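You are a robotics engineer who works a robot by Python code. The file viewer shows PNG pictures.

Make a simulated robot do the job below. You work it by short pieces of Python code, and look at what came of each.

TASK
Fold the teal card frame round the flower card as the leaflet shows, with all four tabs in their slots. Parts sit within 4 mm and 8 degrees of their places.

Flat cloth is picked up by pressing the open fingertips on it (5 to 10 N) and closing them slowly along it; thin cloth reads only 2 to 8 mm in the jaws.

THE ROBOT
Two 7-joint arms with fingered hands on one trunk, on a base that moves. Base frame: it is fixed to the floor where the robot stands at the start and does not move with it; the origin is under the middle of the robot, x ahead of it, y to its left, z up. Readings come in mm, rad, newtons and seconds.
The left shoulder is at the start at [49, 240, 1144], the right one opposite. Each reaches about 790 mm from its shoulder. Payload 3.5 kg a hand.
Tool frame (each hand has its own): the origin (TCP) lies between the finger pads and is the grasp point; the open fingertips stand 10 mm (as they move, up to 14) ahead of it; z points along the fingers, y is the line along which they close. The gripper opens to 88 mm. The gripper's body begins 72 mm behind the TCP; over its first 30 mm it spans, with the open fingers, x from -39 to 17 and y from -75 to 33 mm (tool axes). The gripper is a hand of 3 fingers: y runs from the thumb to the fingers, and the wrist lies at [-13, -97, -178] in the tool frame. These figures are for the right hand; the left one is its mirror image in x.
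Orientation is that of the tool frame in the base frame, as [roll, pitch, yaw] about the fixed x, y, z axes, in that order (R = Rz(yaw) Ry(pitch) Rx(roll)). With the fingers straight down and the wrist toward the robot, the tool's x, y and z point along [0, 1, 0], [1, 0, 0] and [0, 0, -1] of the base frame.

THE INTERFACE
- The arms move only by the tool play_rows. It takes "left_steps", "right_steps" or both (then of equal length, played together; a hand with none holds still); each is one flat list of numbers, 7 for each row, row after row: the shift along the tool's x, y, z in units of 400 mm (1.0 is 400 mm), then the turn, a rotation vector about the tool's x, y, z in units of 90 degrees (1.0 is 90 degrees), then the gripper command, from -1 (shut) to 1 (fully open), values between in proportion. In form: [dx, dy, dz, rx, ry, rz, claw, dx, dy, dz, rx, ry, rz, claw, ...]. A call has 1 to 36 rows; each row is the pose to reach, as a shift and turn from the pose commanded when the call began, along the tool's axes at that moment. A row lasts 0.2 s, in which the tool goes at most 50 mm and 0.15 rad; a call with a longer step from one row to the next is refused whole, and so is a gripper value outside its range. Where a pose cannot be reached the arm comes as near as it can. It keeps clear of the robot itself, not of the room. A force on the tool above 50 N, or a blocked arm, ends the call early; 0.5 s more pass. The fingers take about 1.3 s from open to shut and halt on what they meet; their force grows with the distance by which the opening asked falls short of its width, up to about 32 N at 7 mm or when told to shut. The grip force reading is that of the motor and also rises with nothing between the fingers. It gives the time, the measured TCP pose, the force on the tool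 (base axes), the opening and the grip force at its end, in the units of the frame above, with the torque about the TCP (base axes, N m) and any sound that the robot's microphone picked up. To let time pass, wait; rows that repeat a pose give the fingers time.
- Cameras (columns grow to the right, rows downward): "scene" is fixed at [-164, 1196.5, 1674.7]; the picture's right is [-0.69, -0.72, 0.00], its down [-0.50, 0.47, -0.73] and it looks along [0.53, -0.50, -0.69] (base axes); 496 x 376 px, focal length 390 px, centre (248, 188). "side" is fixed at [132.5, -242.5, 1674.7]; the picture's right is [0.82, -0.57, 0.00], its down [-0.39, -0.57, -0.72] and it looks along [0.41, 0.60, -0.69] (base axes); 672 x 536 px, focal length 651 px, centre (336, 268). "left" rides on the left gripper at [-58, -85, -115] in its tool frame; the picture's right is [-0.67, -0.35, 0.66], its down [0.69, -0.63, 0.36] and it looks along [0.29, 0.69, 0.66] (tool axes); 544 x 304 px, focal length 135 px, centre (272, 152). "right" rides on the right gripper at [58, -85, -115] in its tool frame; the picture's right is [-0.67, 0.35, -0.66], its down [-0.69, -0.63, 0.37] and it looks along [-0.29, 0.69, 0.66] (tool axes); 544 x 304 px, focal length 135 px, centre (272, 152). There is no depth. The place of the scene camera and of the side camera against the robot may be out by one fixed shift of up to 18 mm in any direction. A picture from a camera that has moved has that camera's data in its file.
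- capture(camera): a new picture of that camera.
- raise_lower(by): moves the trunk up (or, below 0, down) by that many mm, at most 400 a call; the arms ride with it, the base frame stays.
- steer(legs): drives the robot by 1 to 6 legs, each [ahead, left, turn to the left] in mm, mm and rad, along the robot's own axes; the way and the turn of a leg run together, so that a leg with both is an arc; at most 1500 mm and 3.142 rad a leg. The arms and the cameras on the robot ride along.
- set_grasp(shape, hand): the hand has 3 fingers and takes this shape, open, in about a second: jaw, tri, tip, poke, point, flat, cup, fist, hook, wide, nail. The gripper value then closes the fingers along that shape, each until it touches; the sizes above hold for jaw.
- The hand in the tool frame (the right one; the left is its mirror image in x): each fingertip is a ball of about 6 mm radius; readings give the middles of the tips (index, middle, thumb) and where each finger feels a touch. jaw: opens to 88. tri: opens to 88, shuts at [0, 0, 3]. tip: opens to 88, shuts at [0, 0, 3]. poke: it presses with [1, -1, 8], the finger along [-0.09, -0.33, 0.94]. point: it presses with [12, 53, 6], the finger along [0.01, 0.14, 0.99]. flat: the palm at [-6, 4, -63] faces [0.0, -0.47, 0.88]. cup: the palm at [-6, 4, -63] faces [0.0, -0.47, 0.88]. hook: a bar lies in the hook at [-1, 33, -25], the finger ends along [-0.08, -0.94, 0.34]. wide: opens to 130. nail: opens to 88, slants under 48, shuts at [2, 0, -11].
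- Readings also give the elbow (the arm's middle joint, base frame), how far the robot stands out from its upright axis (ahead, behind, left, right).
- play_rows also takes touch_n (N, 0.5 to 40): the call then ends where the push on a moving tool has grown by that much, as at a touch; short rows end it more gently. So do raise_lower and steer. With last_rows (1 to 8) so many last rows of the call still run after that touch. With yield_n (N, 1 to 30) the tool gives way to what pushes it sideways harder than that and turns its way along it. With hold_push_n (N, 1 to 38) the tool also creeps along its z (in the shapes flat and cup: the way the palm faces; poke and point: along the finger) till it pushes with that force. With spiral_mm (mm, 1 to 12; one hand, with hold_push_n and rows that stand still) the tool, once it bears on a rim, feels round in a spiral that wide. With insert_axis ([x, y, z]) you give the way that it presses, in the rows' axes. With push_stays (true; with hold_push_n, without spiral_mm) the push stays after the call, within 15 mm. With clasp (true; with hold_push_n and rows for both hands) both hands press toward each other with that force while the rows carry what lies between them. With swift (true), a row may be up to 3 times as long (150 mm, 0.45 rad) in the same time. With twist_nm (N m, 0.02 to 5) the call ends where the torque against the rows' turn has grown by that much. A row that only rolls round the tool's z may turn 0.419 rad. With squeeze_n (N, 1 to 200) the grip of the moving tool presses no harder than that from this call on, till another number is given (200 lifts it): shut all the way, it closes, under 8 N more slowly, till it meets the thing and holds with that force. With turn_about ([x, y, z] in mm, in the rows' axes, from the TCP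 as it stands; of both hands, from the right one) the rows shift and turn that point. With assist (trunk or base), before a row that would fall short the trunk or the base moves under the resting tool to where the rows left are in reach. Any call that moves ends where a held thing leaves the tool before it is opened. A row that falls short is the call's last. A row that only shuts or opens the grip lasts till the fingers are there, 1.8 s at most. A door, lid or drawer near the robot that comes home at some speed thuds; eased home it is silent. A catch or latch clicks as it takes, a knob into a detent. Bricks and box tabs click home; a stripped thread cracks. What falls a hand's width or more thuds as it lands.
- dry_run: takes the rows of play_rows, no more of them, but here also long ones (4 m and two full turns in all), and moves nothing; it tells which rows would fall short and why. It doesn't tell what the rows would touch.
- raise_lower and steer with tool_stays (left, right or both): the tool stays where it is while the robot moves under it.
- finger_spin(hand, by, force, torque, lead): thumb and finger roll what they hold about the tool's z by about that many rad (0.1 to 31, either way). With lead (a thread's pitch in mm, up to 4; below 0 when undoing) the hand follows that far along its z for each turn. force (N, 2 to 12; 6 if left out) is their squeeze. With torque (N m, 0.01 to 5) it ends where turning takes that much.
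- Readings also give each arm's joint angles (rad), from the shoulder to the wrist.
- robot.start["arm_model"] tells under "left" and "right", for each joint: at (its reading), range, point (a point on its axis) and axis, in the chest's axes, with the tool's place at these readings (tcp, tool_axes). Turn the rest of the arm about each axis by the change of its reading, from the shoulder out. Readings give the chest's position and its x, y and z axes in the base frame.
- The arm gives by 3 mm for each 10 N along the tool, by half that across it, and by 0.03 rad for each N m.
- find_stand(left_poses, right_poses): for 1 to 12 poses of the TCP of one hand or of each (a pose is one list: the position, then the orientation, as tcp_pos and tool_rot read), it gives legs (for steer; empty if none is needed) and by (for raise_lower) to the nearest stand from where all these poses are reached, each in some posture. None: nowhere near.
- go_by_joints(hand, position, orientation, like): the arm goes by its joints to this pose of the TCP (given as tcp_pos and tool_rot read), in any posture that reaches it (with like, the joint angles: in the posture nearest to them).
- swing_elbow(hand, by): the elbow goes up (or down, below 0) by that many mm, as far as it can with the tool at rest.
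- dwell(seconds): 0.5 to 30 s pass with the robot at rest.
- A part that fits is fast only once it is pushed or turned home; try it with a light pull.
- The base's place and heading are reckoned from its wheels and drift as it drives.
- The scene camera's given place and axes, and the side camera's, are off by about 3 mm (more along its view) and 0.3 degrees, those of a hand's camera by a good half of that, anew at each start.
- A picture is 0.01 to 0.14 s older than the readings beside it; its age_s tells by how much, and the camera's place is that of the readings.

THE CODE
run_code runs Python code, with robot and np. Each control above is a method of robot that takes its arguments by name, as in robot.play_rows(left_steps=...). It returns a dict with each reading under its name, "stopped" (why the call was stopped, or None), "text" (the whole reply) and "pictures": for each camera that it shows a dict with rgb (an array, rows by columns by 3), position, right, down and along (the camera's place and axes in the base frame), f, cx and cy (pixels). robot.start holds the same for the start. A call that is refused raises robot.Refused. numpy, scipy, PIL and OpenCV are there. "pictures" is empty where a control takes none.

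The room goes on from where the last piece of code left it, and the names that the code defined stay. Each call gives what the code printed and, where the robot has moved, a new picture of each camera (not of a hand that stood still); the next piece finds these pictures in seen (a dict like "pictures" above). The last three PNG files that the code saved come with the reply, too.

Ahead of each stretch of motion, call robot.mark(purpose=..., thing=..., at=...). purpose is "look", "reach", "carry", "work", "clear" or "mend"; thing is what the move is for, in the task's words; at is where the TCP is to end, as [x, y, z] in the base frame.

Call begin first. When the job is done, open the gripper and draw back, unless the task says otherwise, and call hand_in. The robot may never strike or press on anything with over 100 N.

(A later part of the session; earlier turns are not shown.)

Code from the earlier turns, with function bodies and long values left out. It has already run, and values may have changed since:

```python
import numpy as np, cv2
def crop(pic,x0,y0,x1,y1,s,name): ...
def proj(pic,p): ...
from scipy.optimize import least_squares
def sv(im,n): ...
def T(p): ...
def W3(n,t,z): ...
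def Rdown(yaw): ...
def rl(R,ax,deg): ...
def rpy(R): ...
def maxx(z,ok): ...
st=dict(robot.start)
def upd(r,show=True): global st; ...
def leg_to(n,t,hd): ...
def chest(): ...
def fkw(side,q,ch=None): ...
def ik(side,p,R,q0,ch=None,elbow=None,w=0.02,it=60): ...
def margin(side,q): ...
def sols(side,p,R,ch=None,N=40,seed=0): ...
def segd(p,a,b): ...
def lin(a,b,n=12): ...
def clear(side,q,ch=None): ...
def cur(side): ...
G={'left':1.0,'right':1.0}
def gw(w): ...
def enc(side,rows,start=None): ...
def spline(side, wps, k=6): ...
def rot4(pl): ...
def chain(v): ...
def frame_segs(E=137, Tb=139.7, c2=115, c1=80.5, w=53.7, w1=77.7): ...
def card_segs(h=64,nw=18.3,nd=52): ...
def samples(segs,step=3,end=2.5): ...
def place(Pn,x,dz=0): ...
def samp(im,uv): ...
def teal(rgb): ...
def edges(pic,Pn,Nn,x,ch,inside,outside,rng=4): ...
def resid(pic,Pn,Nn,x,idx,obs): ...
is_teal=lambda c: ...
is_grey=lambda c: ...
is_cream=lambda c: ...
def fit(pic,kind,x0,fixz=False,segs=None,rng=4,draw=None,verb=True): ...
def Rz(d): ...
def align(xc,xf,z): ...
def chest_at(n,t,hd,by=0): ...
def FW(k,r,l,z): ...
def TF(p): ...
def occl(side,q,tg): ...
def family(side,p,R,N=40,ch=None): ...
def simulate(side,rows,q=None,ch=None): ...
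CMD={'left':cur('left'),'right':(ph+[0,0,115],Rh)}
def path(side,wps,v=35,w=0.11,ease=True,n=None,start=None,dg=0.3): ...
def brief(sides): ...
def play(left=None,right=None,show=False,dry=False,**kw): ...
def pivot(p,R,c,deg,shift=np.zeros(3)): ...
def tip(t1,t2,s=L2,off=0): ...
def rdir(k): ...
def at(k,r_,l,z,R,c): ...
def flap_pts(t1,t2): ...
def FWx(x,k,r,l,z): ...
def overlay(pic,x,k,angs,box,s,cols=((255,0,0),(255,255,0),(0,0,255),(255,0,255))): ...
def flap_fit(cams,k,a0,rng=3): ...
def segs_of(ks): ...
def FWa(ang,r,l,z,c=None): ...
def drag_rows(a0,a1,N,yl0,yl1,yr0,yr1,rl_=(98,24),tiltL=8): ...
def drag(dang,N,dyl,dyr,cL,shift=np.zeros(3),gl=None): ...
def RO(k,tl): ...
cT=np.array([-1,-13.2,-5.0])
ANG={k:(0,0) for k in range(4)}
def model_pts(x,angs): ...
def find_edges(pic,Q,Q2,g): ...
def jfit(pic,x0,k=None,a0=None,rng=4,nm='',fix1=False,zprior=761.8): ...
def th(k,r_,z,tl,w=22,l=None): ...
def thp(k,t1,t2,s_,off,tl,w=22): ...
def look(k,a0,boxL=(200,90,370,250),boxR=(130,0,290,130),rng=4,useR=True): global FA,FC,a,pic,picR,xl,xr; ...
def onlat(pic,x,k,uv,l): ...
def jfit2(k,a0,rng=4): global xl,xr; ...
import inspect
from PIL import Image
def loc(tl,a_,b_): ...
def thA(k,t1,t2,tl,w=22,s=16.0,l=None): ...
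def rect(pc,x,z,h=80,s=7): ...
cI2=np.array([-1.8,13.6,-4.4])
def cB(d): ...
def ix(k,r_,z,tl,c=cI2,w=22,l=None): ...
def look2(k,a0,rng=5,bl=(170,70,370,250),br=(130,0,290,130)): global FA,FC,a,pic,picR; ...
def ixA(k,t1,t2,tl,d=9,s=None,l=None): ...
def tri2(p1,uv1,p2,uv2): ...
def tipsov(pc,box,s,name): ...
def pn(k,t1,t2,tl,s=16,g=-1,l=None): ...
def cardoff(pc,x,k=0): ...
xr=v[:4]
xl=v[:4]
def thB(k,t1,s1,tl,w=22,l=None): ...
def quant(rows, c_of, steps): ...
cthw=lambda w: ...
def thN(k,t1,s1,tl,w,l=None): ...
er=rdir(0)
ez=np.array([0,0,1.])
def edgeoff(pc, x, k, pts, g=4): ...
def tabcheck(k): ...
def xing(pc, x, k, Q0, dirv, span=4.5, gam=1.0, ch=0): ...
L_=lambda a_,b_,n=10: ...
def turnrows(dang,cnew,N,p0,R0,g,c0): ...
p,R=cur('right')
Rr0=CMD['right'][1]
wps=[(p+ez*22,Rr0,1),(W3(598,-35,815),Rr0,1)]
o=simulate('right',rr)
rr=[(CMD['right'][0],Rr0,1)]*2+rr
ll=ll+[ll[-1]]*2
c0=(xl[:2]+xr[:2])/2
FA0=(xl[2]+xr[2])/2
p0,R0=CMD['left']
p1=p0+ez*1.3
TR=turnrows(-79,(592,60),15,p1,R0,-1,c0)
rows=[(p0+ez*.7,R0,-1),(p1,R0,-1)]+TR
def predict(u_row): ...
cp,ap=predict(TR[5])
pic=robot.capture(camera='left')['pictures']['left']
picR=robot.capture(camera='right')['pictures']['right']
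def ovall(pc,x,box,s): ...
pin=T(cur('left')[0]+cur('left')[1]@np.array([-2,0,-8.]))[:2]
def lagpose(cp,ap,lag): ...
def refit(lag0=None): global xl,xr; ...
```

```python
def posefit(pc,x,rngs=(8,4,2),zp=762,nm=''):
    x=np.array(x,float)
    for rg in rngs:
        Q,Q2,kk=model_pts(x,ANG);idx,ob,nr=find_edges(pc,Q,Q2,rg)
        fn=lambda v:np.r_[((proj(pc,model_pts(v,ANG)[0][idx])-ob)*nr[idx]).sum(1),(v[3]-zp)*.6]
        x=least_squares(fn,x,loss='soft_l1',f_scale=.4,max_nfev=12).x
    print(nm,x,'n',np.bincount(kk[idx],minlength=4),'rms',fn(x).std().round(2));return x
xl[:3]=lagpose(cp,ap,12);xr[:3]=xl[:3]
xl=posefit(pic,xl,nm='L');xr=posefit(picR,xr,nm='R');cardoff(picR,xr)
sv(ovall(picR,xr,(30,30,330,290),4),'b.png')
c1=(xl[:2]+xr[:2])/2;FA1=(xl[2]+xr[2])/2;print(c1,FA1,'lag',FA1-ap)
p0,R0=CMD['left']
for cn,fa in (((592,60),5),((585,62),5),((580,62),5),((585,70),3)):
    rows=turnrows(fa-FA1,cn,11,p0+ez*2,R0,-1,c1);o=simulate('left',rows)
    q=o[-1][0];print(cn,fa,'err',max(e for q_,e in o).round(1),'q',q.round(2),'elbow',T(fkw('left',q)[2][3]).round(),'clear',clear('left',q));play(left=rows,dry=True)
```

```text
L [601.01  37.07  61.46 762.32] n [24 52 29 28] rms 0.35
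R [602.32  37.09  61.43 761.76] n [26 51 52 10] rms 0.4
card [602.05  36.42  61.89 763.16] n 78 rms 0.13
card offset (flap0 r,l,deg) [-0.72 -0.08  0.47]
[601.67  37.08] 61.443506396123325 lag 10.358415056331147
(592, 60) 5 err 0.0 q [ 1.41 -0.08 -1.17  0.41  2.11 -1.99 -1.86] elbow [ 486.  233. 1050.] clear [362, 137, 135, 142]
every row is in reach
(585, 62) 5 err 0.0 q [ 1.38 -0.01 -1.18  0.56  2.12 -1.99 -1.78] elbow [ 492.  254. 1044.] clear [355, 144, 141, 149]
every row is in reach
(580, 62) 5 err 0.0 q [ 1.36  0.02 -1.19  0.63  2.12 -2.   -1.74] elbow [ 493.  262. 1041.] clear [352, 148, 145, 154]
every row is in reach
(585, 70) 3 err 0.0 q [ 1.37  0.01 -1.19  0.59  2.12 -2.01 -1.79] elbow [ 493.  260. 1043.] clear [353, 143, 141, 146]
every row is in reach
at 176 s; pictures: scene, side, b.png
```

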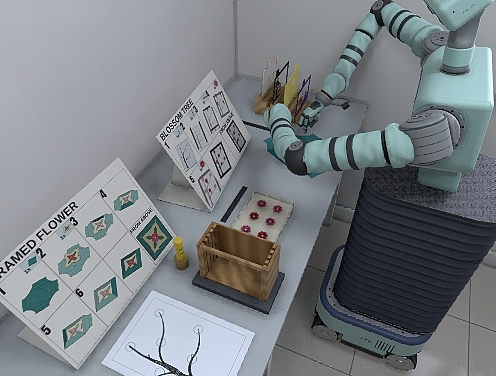

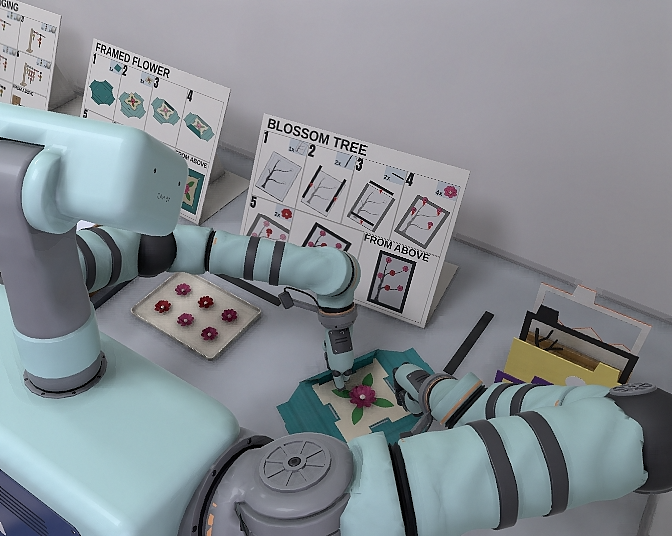

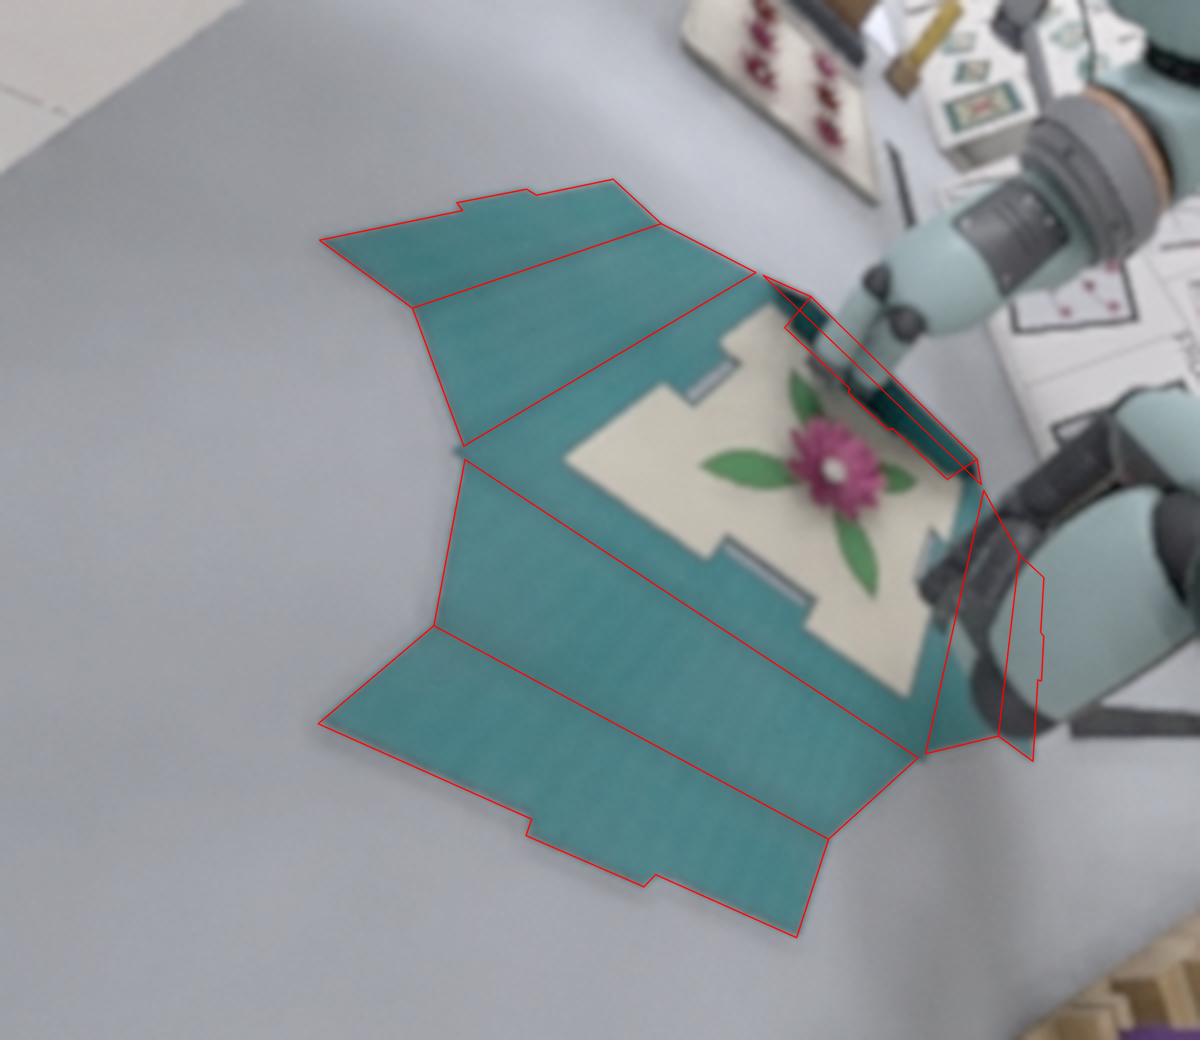

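```python
rows=[(p0+ez*1.0,R0,-1)]+turnrows(5-FA1,(590,64),11,p0+ez*1.8,R0,-1,c1)
r=play(left=rows)
pic=robot.capture(camera='left')['pictures']['left'];picR=robot.capture(camera='right')['pictures']['right']
pin=T(cur('left')[0]+cur('left')[1]@np.array([-2,0,-8.]))[:2]
sc=[]
for lg in range(-10,16,3):
    x=np.r_[lagpose(np.array([590,64.]),5,lg),762];Q,Q2,kk=model_pts(x,ANG);sc.append((len(find_edges(picR,Q,Q2,3)[0]),lg))
print(sc);lg=max(sc)[1]
xl[:3]=lagpose(np.array([590,64.]),5,lg);xr[:3]=xl[:3]
xl=posefit(pic,xl,nm='L');xr=posefit(picR,xr,nm='R');cardoff(picR,xr)
sv(ovall(picR,xr,(30,30,330,290),4),'b.png')
```

```text
t 179.2 stopped: None {'left_touch': [[-5.4, 6.9, -5.6], None, [0.3, -7.5, -5.2]], "left joints allow a turn about the tool's z of": [1.396, -3.491]}
left TF [ 69.3 -54.1 768. ] dev [ 0.8  0.4 -0.1] F [0.7 1.8 3.8] w 10.3 gf 5.9 elb [ 489.  250. 1045.] q [1.386, -0.035, -1.147, 0.506, 2.1, -2.014, -1.799]
   tips [[-2.4, 9.5, -11.4], [-1.7, -11.0, -12.2]] -> idx [ 71.  -42.  776.8] th [ 71.4 -61.8 782.5]
   left touch at [[74.2, -45.7, 771.8], '-', [69.3, -60.1, 774.8]]
[(49, -10), (52, -7), (76, -4), (131, -1), (113, 2), (89, 5), (78, 8), (66, 11), (55, 14)]
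L [591.24  63.54   3.24 763.75] n [24 52 30 28] rms 0.34
R [593.86  62.96   3.03 761.52] n [26 42 52 45] rms 0.56
card [593.47  62.26   4.7  762.92] n 67 rms 0.16
card offset (flap0 r,l,deg) [-0.43 -0.67  1.67]
at 179 s; pictures: scene, left, side, b.png
```

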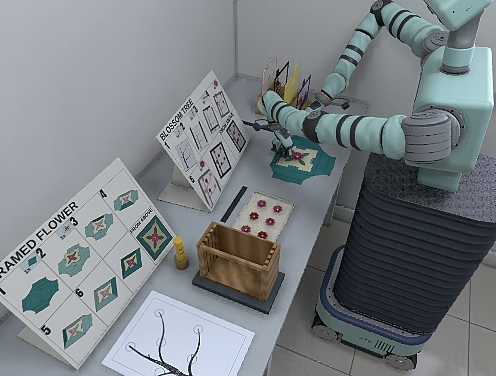

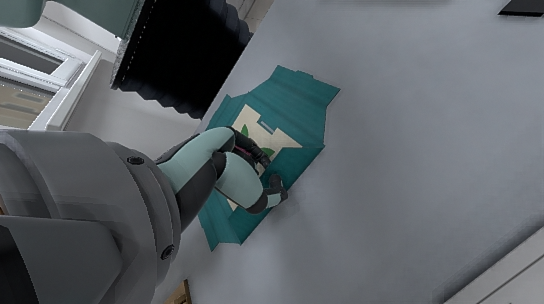

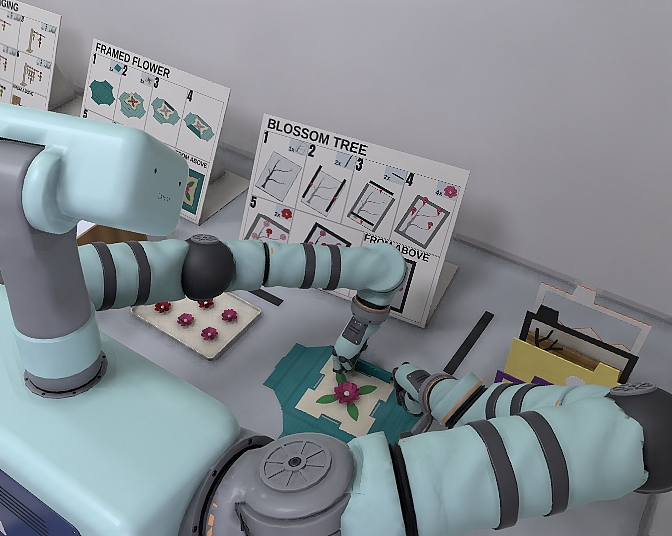

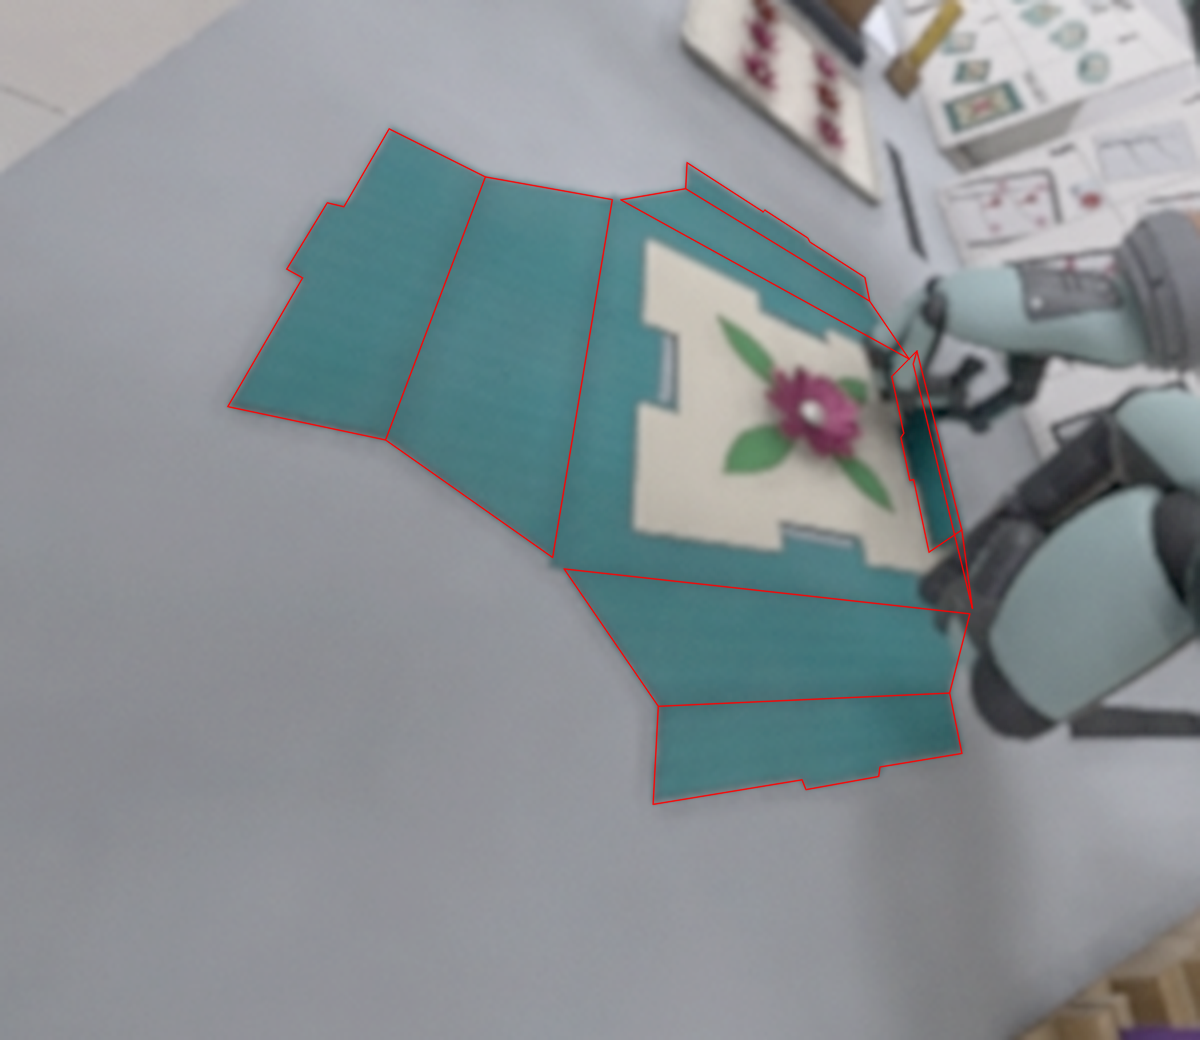

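```python
import linecache
FC=np.array([593.2,63.2]);FA=3.1;LAT=-24
p0,R0=CMD['left'];y0=T(R0[:,1]);yaw0=np.degrees(np.arctan2(y0[1],y0[0]))%360;print(yaw0,T(p0))
def Ry(yaw,tl): return rl(Rdown(yaw),'x',tl)
def smooth(u): return u*u*(3-2*u)
def trap(N):
    sp=np.ones(N);sp[[0,-1]]=.3;sp[[1,-2]]=.7;return np.cumsum(sp)/sp.sum()
Rend=RO(2,-5.5);pend=at(2,141,LAT,772,Rend,cT);yaw1=FA+360
up=[(p0+ez*2,R0,gw(16)),(p0+ez*8,R0,gw(22)),(p0+ez*18,R0,gw(22))]
N=27;rows=list(up)
B=[p0+ez*18,p0+ez*75+W3(-10,20,0),pend+ez*70+W3(40,25,0),pend]
for i,u in enumerate(trap(N)):
    v=(i+1)/N;v=1-(1-v)**1.25
    P_=(1-v)**3*B[0]+3*v*(1-v)**2*B[1]+3*v*v*(1-v)*B[2]+v**3*B[3]
    rows.append((P_,Ry(yaw0+(yaw1-yaw0)*u,14-19.5*smooth(u)),gw(22)))
o=simulate('left',rows)
for (p,R,g),(q,e) in list(zip(rows,o))[::3]+[(rows[-1],o[-1])]: print(T(p).round(),q.round(2),round(e,1),T(fkw('left',q)[2][3]).round(),clear('left',q))
cR=np.array([2.8,3.5,8.3]);Rr0=CMD['right'][1]
ph=W3(FC[0]+22,FC[1]-29,766)-Rr0@cR
rr=path('right',spline('right',[(ph+ez*35+W3(-4,-12,0),Rr0,1),(ph,Rr0,1)]),n=12)
rr=[(CMD['right'][0],Rr0,1)]*(len(rows)-12)+rr
r=play(left=rows,right=rr,dry=True);print(r['text'][:600])
```

```text
174.72022233523631 [654.06  89.48 768.1 ]
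[654.  89. 770.] [ 1.38 -0.03 -1.15  0.52  2.1  -2.01 -1.8 ] 0.0 [ 491.  249. 1045.] [356, 140, 138, 144]
[652.  92. 794.] [ 1.38  0.06 -1.14  0.69  2.16 -2.07 -1.64] 0.0 [ 501.  273. 1050.] [349, 151, 153, 151]
[637.  98. 811.] [ 1.34  0.21 -1.14  0.96  2.2  -1.94 -1.26] 0.0 [ 509.  320. 1048.] [340, 168, 171, 190]
[614. 101. 821.] [ 1.28  0.36 -1.14  1.24  2.14 -1.73 -0.89] 0.0 [ 508.  367. 1042.] [339, 193, 192, 241]
[585. 103. 825.] [ 1.2   0.49 -1.13  1.51  1.97 -1.47 -0.51] 0.0 [ 496.  414. 1031.] [346, 228, 214, 292]
[556. 101. 823.] [ 1.1   0.6  -1.15  1.78  1.66 -1.24 -0.05] 0.0 [ 478.  452. 1018.] [359, 274, 237, 338]
[527.  99. 816.] [ 0.98  0.64 -1.16  2.01  1.21 -1.21  0.55] 0.0 [453. 472. 992.] [367, 331, 257, 364]
[503.  95. 805.] [ 0.79  0.56 -1.15  2.15  0.82 -1.46  1.12] 0.0 [415. 464. 943.] [376, 360, 275, 367]
[483.  89. 791.] [ 0.59  0.38 -1.17  2.17  0.55 -1.82  1.54] 0.0 [362. 427. 890.] [406, 368, 287, 358]
[470.  84. 776.] [ 0.4   0.17 -1.16  2.07  0.32 -2.11  1.83] 0.0 [299. 372. 855.] [458, 360, 292, 336]
[465.  81. 768.] [ 0.34  0.1  -1.16  2.    0.24 -2.17  1.92] 0.0 [279. 352. 850.] [476, 354, 292, 327]
every row is in reach
every row is in reach
left fingertips at the last pose, as now bent (base frame): [[405.0, 258.0, 780.0], [386.0, 260.0, 816.0], [385.0, 249.0, 779.0]]
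right fingertips at the last pose, as now bent (base frame): [[554.0, 268.0, 770.0], [561.0, 254.0, 810.0], [549.0, 258.0, 806.0]]
at 179 s; pictures: scene, side
```

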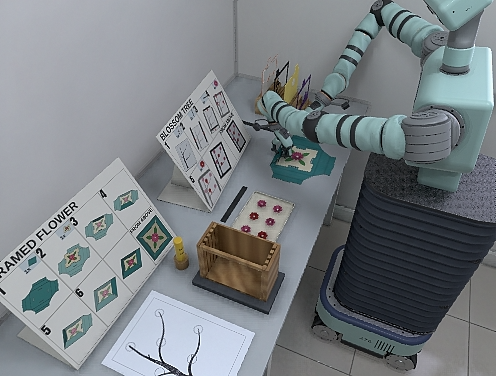

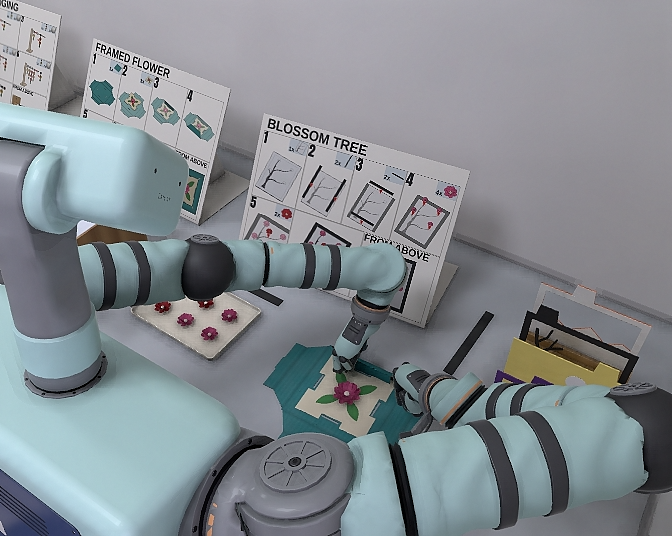

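```python
robot.mark(purpose='reach',thing='edge of the near flap; card to hold it down',at=rows[-1][0].tolist())
r=play(left=rows,right=rr,squeeze_n=6)
pic=robot.capture(camera='left')['pictures']['left'];picR=robot.capture(camera='right')['pictures']['right']
xl=posefit(pic,np.r_[FC,FA,762],nm='L');xr=posefit(picR,np.r_[FC,FA,762],nm='R');cardoff(picR,xr)
sv(ovall(pic,xl,(170,30,400,260),4),'a.png');sv(ovall(picR,xr,(0,0,330,290),4),'b.png');sv(rect(picR,xr,xr[3]+.7),'c.png')
```

```text
t 185.7 stopped: None {"left joints allow a turn about the tool's z of": [1.92, -0.349], "right joints allow a turn about the tool's z of": [2.269, -4.887]}
left TF [-128.8   25.8  767.1] dev [-1.4  0.7 -1.2] F [-1.   0.5 -0.3] w 21.7 gf 0.0 elb [288. 357. 851.] q [0.367, 0.103, -1.185, 2.002, 0.286, -2.215, 1.983]
   tips [[-1.6, 17.4, -9.2], [-0.9, -16.7, -12.4]] -> idx [-112.3   24.2  777.9] th [-146.6   24.9  777.9]
right TF [ 19.  -35.7 770.8] dev [-0.6  0.3 -2.6] F [-0.4 -0.3 -1. ] w 0.0 gf 0.1 elb [ 491. -273. 1138.] q [1.506, 0.93, -2.058, 1.88, -0.36, -0.36, 2.072]
   tips [[0.7, 0.3, 2.7], [5.9, -1.6, -34.7]] -> idx [ 19.  -34.6 768.2] th [  9.  -39.2 804.4]
L [590.85  74.11  -5.37 761.41] n [25  0 25 51] rms 1.02
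R [592.36  71.01  -5.17 761.59] n [12 47  9 33] rms 0.37
card [592.84  69.93  -3.4  762.99] n 77 rms 0.37
card offset (flap0 r,l,deg) [ 0.58 -1.03  1.77]
at 186 s; pictures: scene, right, left, side, a.png, b.png, c.png
```

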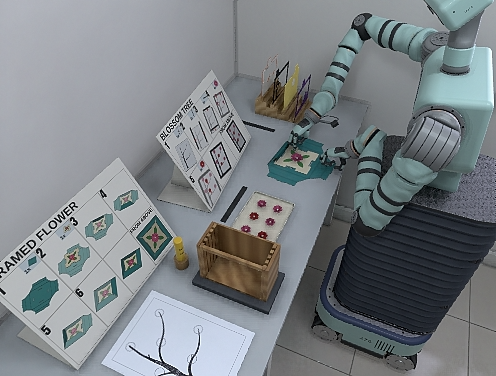

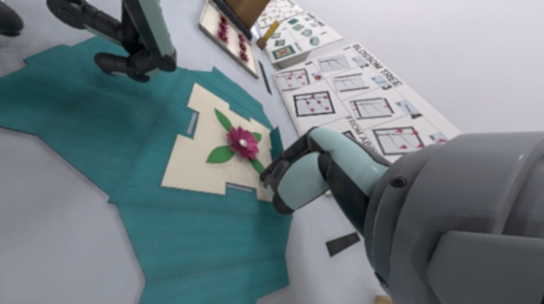

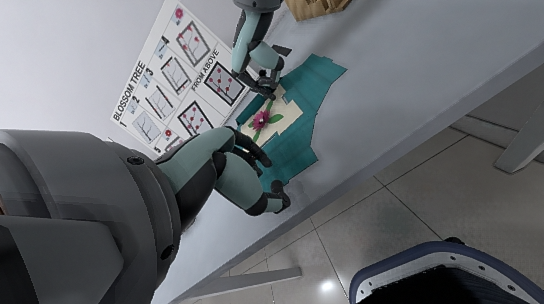

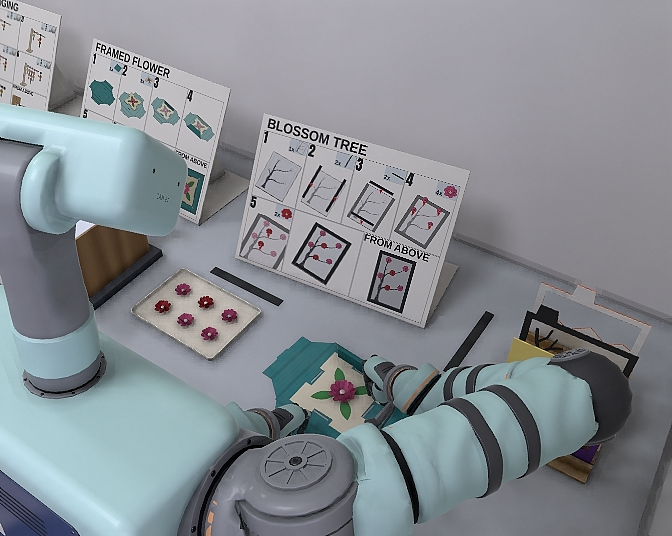

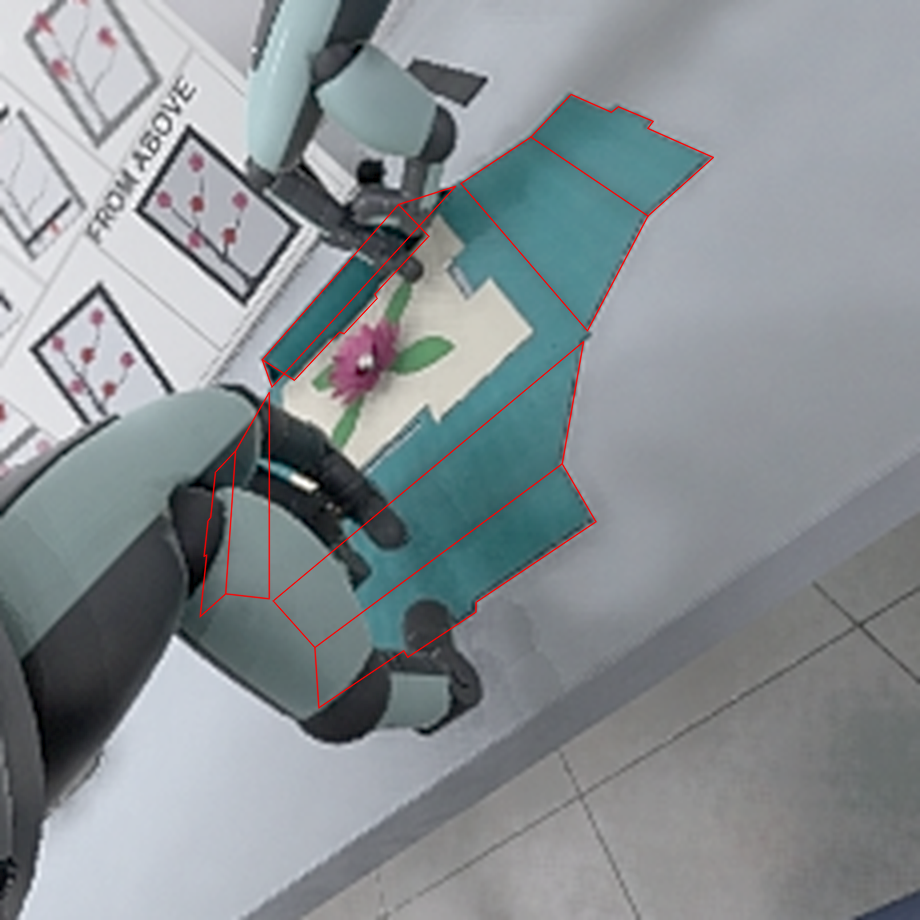

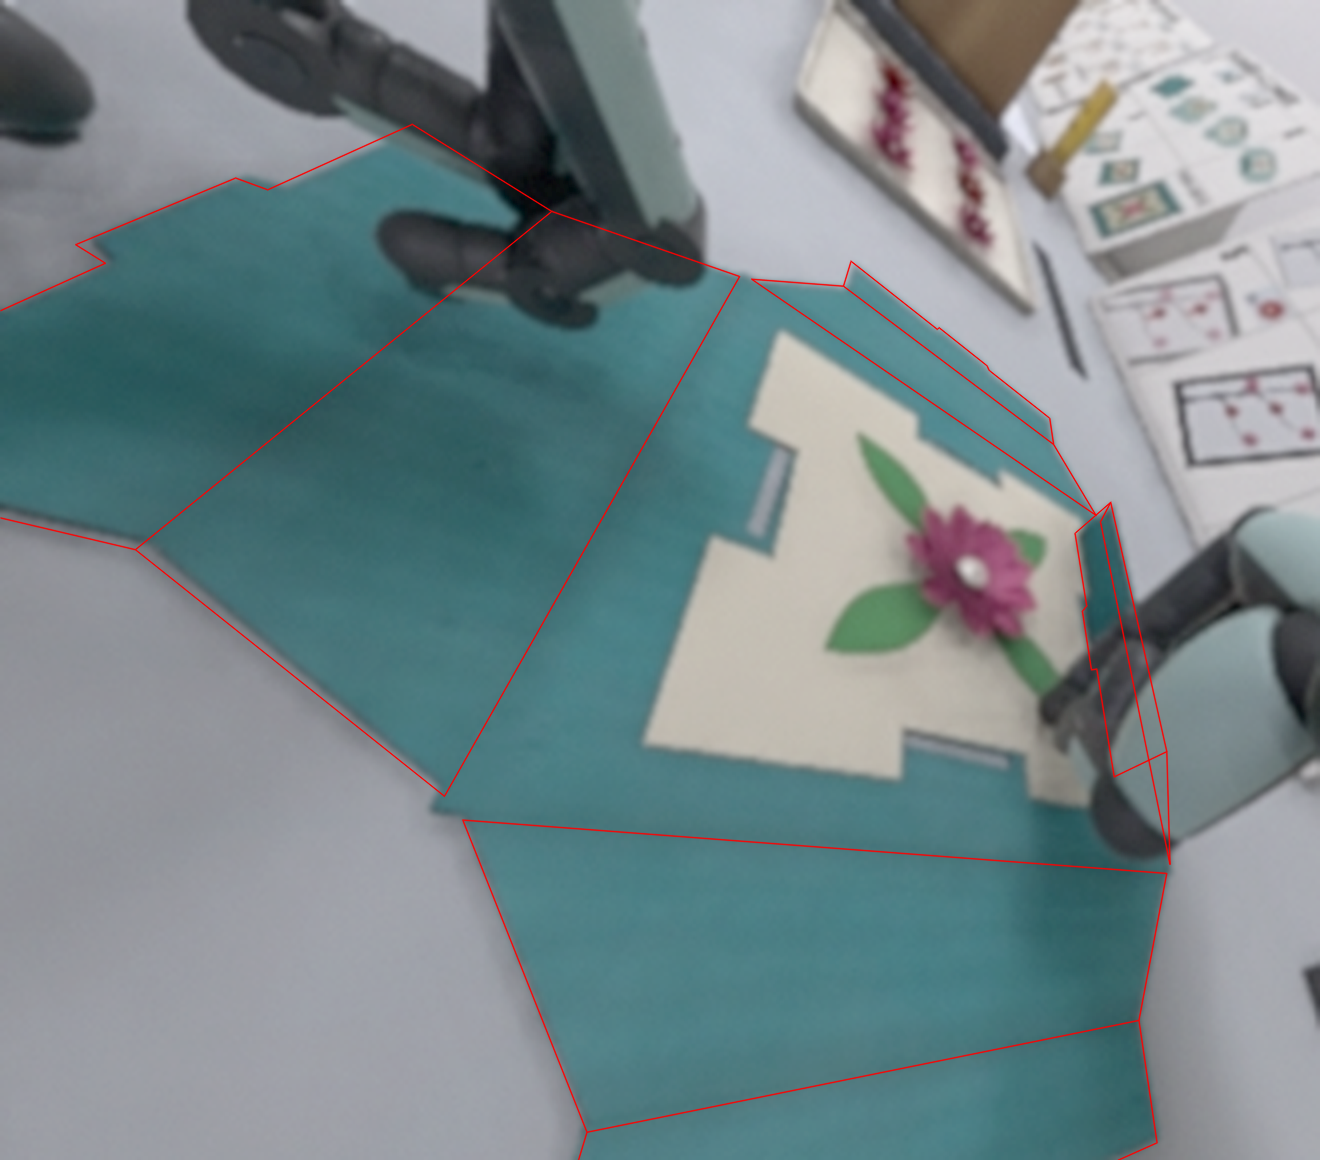

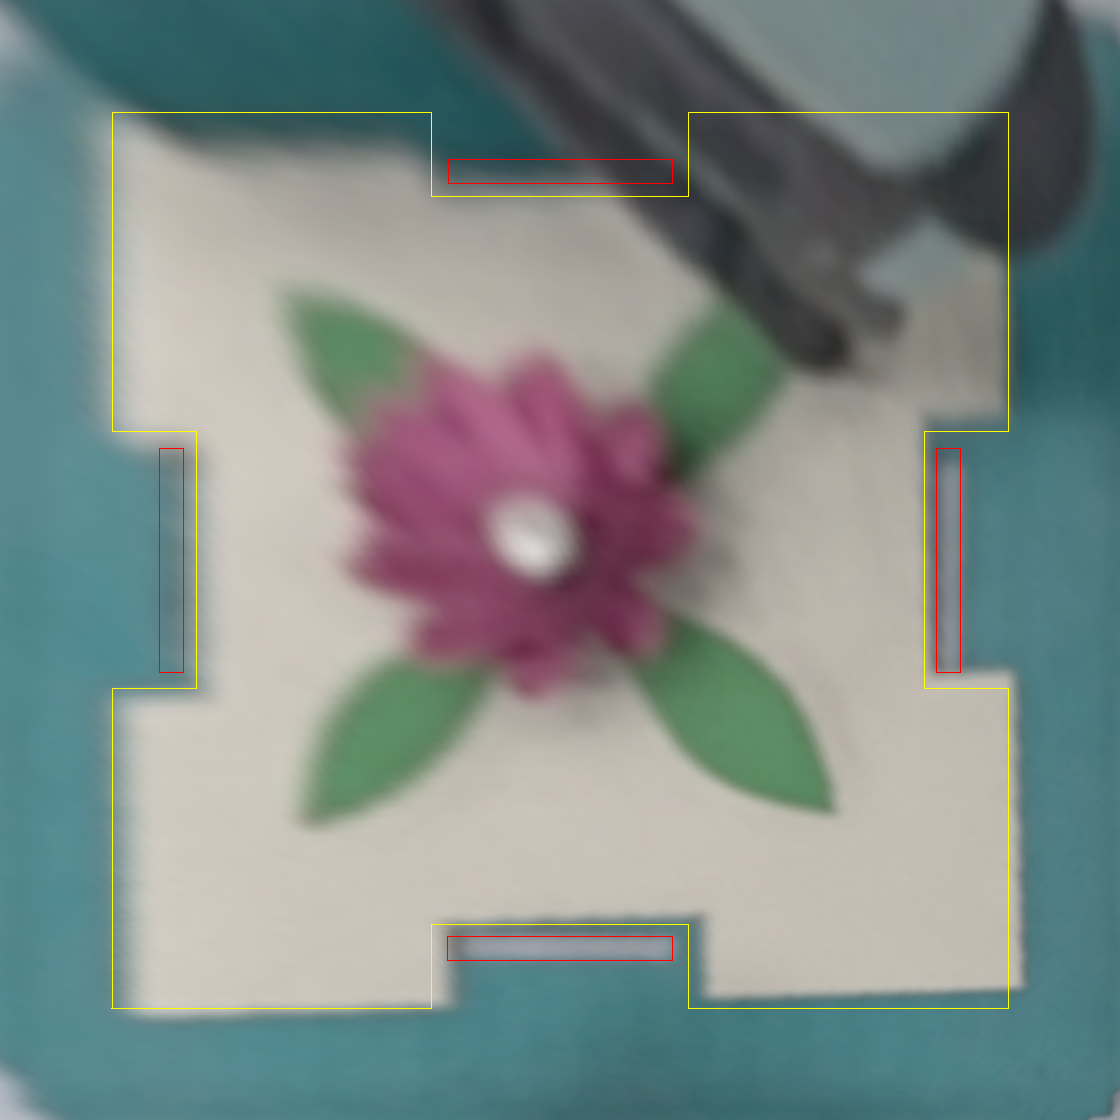

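```python
def posefit(pc,x,rngs=(6,3,2),zp=762,nm='',skip=()):
    x=np.array(x,float)
    for rg in rngs:
        Q,Q2,kk=model_pts(x,ANG);idx,ob,nr=find_edges(pc,Q,Q2,rg);m=~np.isin(kk[idx],skip);idx=idx[m];ob=ob[m]
        fn=lambda v:np.r_[((proj(pc,model_pts(v,ANG)[0][idx])-ob)*nr[idx]).sum(1),(v[3]-zp)*.6]
        x=least_squares(fn,x,loss='soft_l1',f_scale=.4,max_nfev=12).x
    print(nm,x,'n',np.bincount(kk[idx],minlength=4),'rms',fn(x).std().round(2));return x
xl=posefit(pic,xl,nm='L',skip=(0,),zp=762.5)
FC=xl[:2].copy();FA=xl[2];K=2
def TK(p,k=None):
    k=K if k is None else k;q=TF(p);c_,s_=np.cos(k*np.pi/2),np.sin(k*np.pi/2);return np.array([q[0]*c_+q[1]*s_,-q[0]*s_+q[1]*c_,q[2]])
def brief(sides):
    for s in sides:
        p,R=cur(s);M=np.stack([rdir(K),rdir(K+1),ez]);F=np.array(st.get(s+'_contact_force'))
        print(s,'TK',TK(p).round(1),'dev',(M@(p-CMD[s][0])).round(1),'F',(M@F).round(1),'Fm',(M@np.array(st[s+'_mean force'])).round(1) if s+'_mean force' in st else '','w',st[s+'_gripper_width'],'gf',st[s+'_grasp_force'],'elb',T(np.array(st[s+'_elbow'])).round(),'q',st[s+'_joint angles'])
        ft=np.array(st[s+'_fingertips']);print('   tips',ft.tolist(),'-> idx',TK(p+R@ft[0]).round(1),'th',TK(p+R@ft[2]).round(1))
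src=inspect.getsource(play).replace('TF(','TK(').replace("r=upd(robot.play_rows","[st.pop(s_+'_mean force',None) for s_ in ('left','right')]\n    r=upd(robot.play_rows");exec(src)
ph=W3(xr[0]+22,xr[1]-30,762.8)-Rr0@cR;p=CMD['right'][0]
rr=[(p+ez*1.5+(ph-p)*.3,Rr0,1),(p+ez*2+(ph-p)*.7,Rr0,1),(ph+ez*2,Rr0,1),(ph+ez*1,Rr0,1)]
R0=RO(2,-5.5)
ll=path('left',[(at(2,140,LAT,763.5,R0,cT),R0,gw(22))],n=3,ease=False)+[(at(2,140,LAT,762.5,R0,cT),R0,gw(22))]
r=play(left=ll,right=rr)
robot.mark(purpose='work',thing='flower card (hold it down)',at=ph.tolist())
r=play(right=[(CMD['right'][0]-ez*1.5,Rr0,1)]*6,hold_push_n=7,push_stays=True)
```

```text
L [590.56  74.23  -5.35 761.69] n [ 0  0 24 52] rms 0.22
t 187.0 stopped: None {'right_touch': [[4.0, 3.8, 9.6], None, None], "left joints allow a turn about the tool's z of": [2.618, -0.698], "right joints allow a turn about the tool's z of": [2.443, -4.887]}
left TK [126.9 -24.8 757.7] dev [ 0.5  0.2 -1.1] F [ 0.4  0.6 -0.3] Fm  w 21.7 gf 0.1 elb [311. 409. 861.] q [0.433, 0.297, -1.223, 2.11, 0.349, -2.066, 1.906]
   tips [[-1.6, 17.4, -9.2], [7.2, -3.1, -39.2], [-0.9, -16.7, -12.4]] -> idx [110.5 -23.3 768.5] th [144.7 -23.9 768.4]
right TK [-26.5  36.6 770.6] dev [ 0.4 -0.1 -0.6] F [-0.8 -0.3  0.3] Fm  w 0.0 gf 0.1 elb [ 494. -270. 1139.] q [1.51, 0.911, -2.059, 1.876, -0.34, -0.374, 2.07]
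   tips [[0.7, 0.3, 2.7], [-8.4, -2.4, -39.4], [5.9, -1.6, -34.7]] -> idx [-26.3  35.6 768. ] th [-17.   41.7 804.2]
   right touch at [[-25.6, 29.7, 762.0], '-', '-']
t 188.3 stopped: None {'left_mean force': [-0.1, -0.1, -0.03], 'right_mean force': [1.06, 0.23, 7.3], 'right_still pressing with': 7, 'right_touch': [[4.6, 3.1, 9.3], None, None], "right joints allow a turn about the tool's z of": [2.443, -4.887]}
right TK [-26.6  36.2 770.4] dev [ 0.4 -0.3  2.2] F [-1.3 -0.1  7.4] Fm [-1.1  0.1  7.3] w 0.0 gf 0.1 elb [ 495. -269. 1137.] q [1.504, 0.911, -2.056, 1.874, -0.342, -0.374, 2.068]
   tips [[1.6, 0.3, 3.1], [-8.4, -2.4, -39.4], [5.9, -1.6, -34.7]] -> idx [-25.7  34.6 767.4] th [-17.2  41.2 804. ]
   right touch at [[-24.9, 29.6, 761.9], '-', '-']
at 188 s; pictures: scene, right, left, side
```

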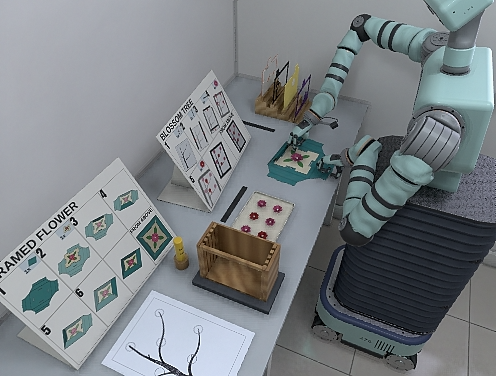

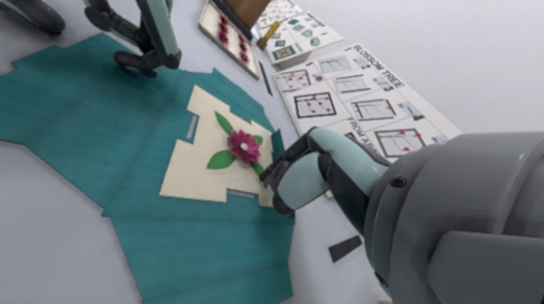

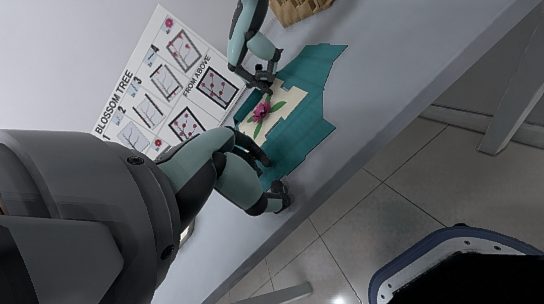

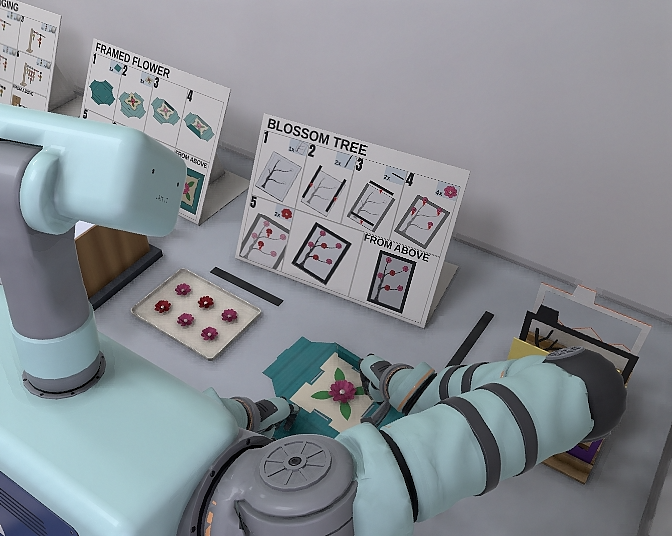

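```python
robot.mark(purpose='work',thing='near flap of the teal frame (nail under its edge)',at=at(2,132,LAT,760,R0,cT).tolist())
p,R=pivot(*CMD['left'],cT,-1.5);p=p-ez*0.8
rows=[(p,R,gw(22))]*3+[(p-rdir(2)*d,R,gw(22)) for d in (1.5,3.5,5.5,7.3,8.7,8.7,8.7,8.7)]
r=play(left=rows,hold_push_n=3)
pic=robot.capture(camera='left')['pictures']['left'];picR=robot.capture(camera='right')['pictures']['right']
xl=posefit(pic,xl,nm='L',skip=(0,),zp=762);xr=posefit(picR,xr,nm='R')
crop(pic,230,120,340,230,9,'a.png');crop(picR,0,0,200,110,6,'b.png')
```

```text
t 191.0 stopped: None {'left_mean force': [-3.33, -0.87, 4.34], 'left_touch': [None, None, [0.8, -17.1, -4.6]], 'right_mean force': [1.86, -0.29, 7.11], 'right_still pressing with': 7, 'right_touch': [[4.1, 4.3, 8.8], None, None], "left joints allow a turn about the tool's z of": [2.618, -0.698]}
left TK [118.1 -24.5 758.7] dev [0.5 0.5 0.8] F [ 4.2 -0.3  3.2] Fm [ 3.4 -0.2  4.3] w 22.2 gf 0.1 elb [317. 412. 865.] q [0.452, 0.302, -1.223, 2.093, 0.33, -2.035, 1.904]
   tips [[-1.6, 17.4, -9.2], [7.2, -3.1, -39.2], [-0.5, -18.7, -11.6]] -> idx [101.8 -23.1 769.9] th [138. -24. 768.]
   left touch at ['-', '-', [135.6, -25.3, 761.3]]
   right touch at [[-25.7, 29.1, 762.7], '-', '-']
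L [589.3   74.66  -5.52 763.48] n [ 0  0 29 50] rms 0.21
R [593.8   70.78  -5.53 760.25] n [14 49 23 24] rms 0.42
at 191 s; pictures: scene, left, side, a.png, b.png
```

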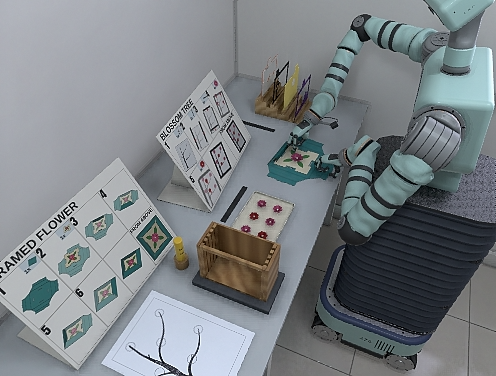

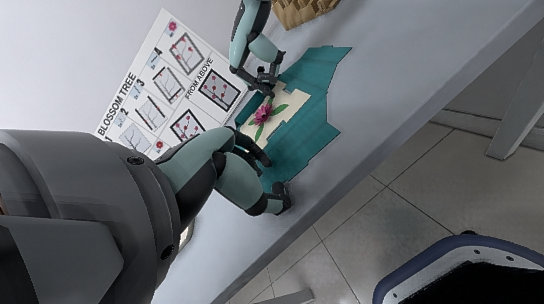

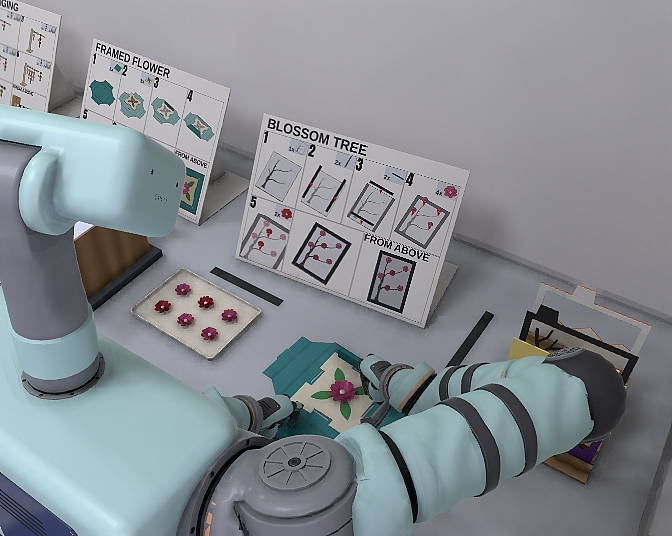

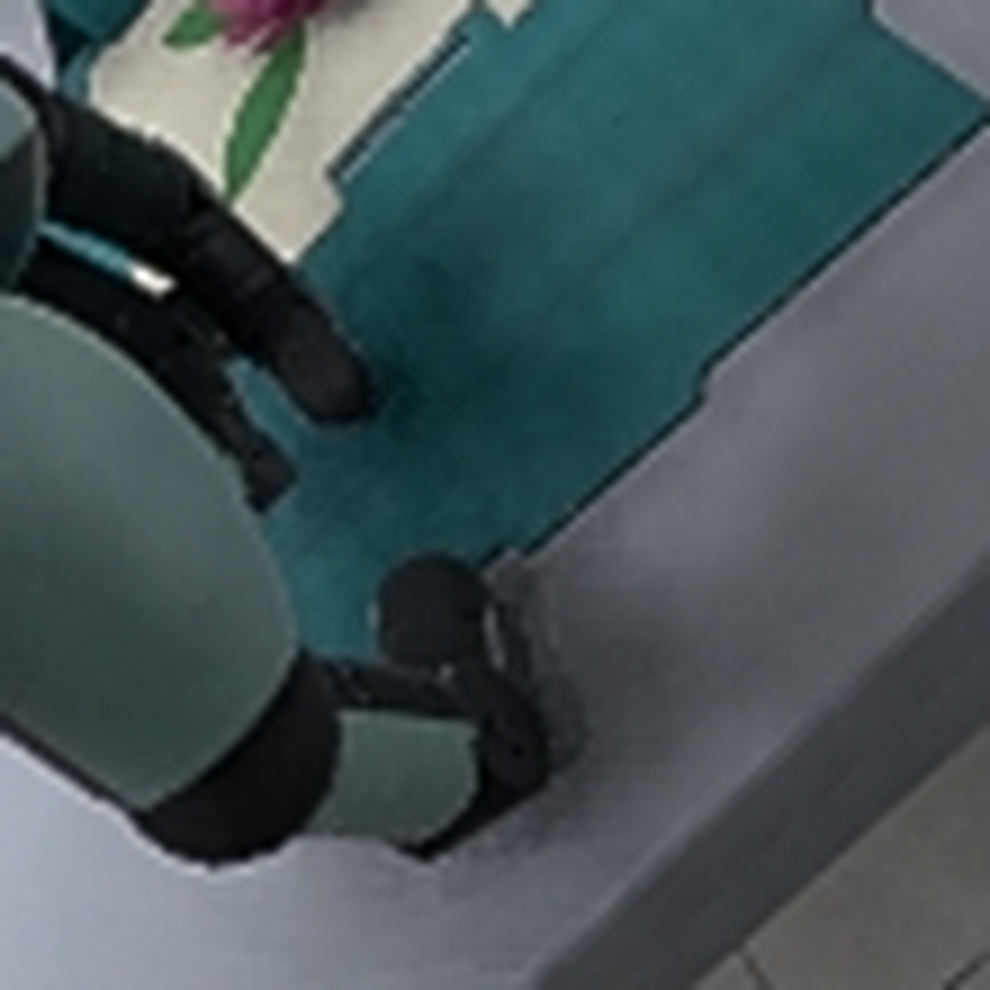

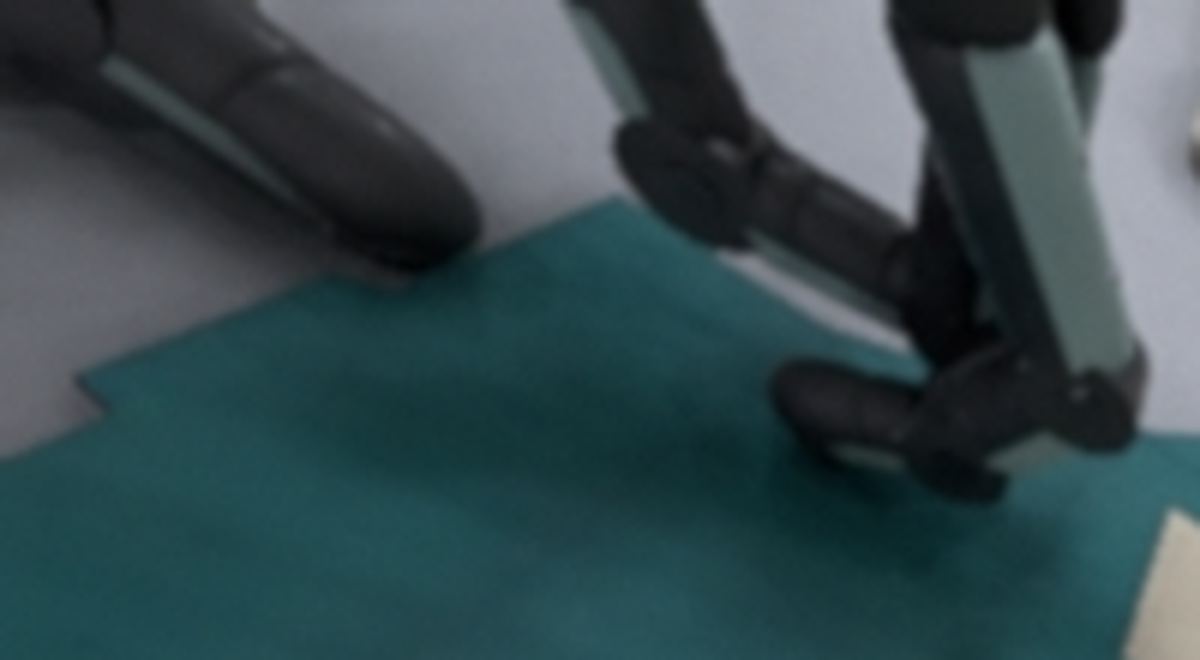

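```python
robot.mark(purpose='work',thing='near flap of the teal frame (lift its edge)',at=FW(2,120,LAT,765).tolist())
p,R=CMD['left']
p1,R1=pivot(p,R,cT,4.5)
rows=[(*pivot(p,R,cT,2.3),gw(22)),(p1,R1,gw(22))]+[(*pivot(p1,R1,cI2,a_,-rdir(2)*min(3.0,a_*.14)),gw(22)) for a_ in (2,5,8,12,16,20,24,27,27,27)]
r=play(left=rows,hold_push_n=5)
def grab():
    global pic,picR
    pic=robot.capture(camera='left')['pictures']['left'];picR=robot.capture(camera='right')['pictures']['right']
def show(k,angs,bl=(210,100,350,240),br=(0,0,220,150),sl=7,sr=5):
    sv(overlay(pic,xl,k,angs,bl,sl),'a.png');sv(overlay(picR,xr,k,angs,br,sr),'b.png')
grab();xl=posefit(pic,xl,nm='L',skip=(0,2));xr=posefit(picR,xr,nm='R',skip=(2,));show(2,[(0,44)])
```

```text
t 194.0 stopped: None {'left_mean force': [-5.0, 0.34, 13.36], 'left_touch': [[-0.6, 31.5, -8.7], None, None], 'right_mean force': [0.69, 0.17, 5.74], 'right_still pressing with': 7, 'right_touch': [[4.2, 2.1, 7.1], None, None], "left joints allow a turn about the tool's z of": [2.967, -0.175]}
left TK [114.4 -24.8 765.9] dev [-0.7  0.2  1.3] F [ 5.8 -0.7 11.9] Fm [ 4.7 -1.8 13.4] w 19.5 gf 0.0 elb [304. 335. 856.] q [0.391, 0.017, -0.756, 1.927, 0.979, -2.464, 1.738]
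   tips [[-2.6, 16.0, -10.2], [7.2, -3.1, -39.2], [-1.7, -17.4, -11.5]] -> idx [ 95.7 -22.2 768.8] th [125.7 -23.1 783.4]
   left touch at [[82.1, -24.2, 761.2], '-', '-']
   right touch at [[-24.8, 31.7, 762.6], '-', '-']
L [592.41  73.82  -5.99 761.9 ] n [ 0 10  0 31] rms 0.17
R [595.18  69.93  -5.69 760.62] n [12 37  0 23] rms 0.37
at 194 s; pictures: scene, left, side, a.png, b.png
```

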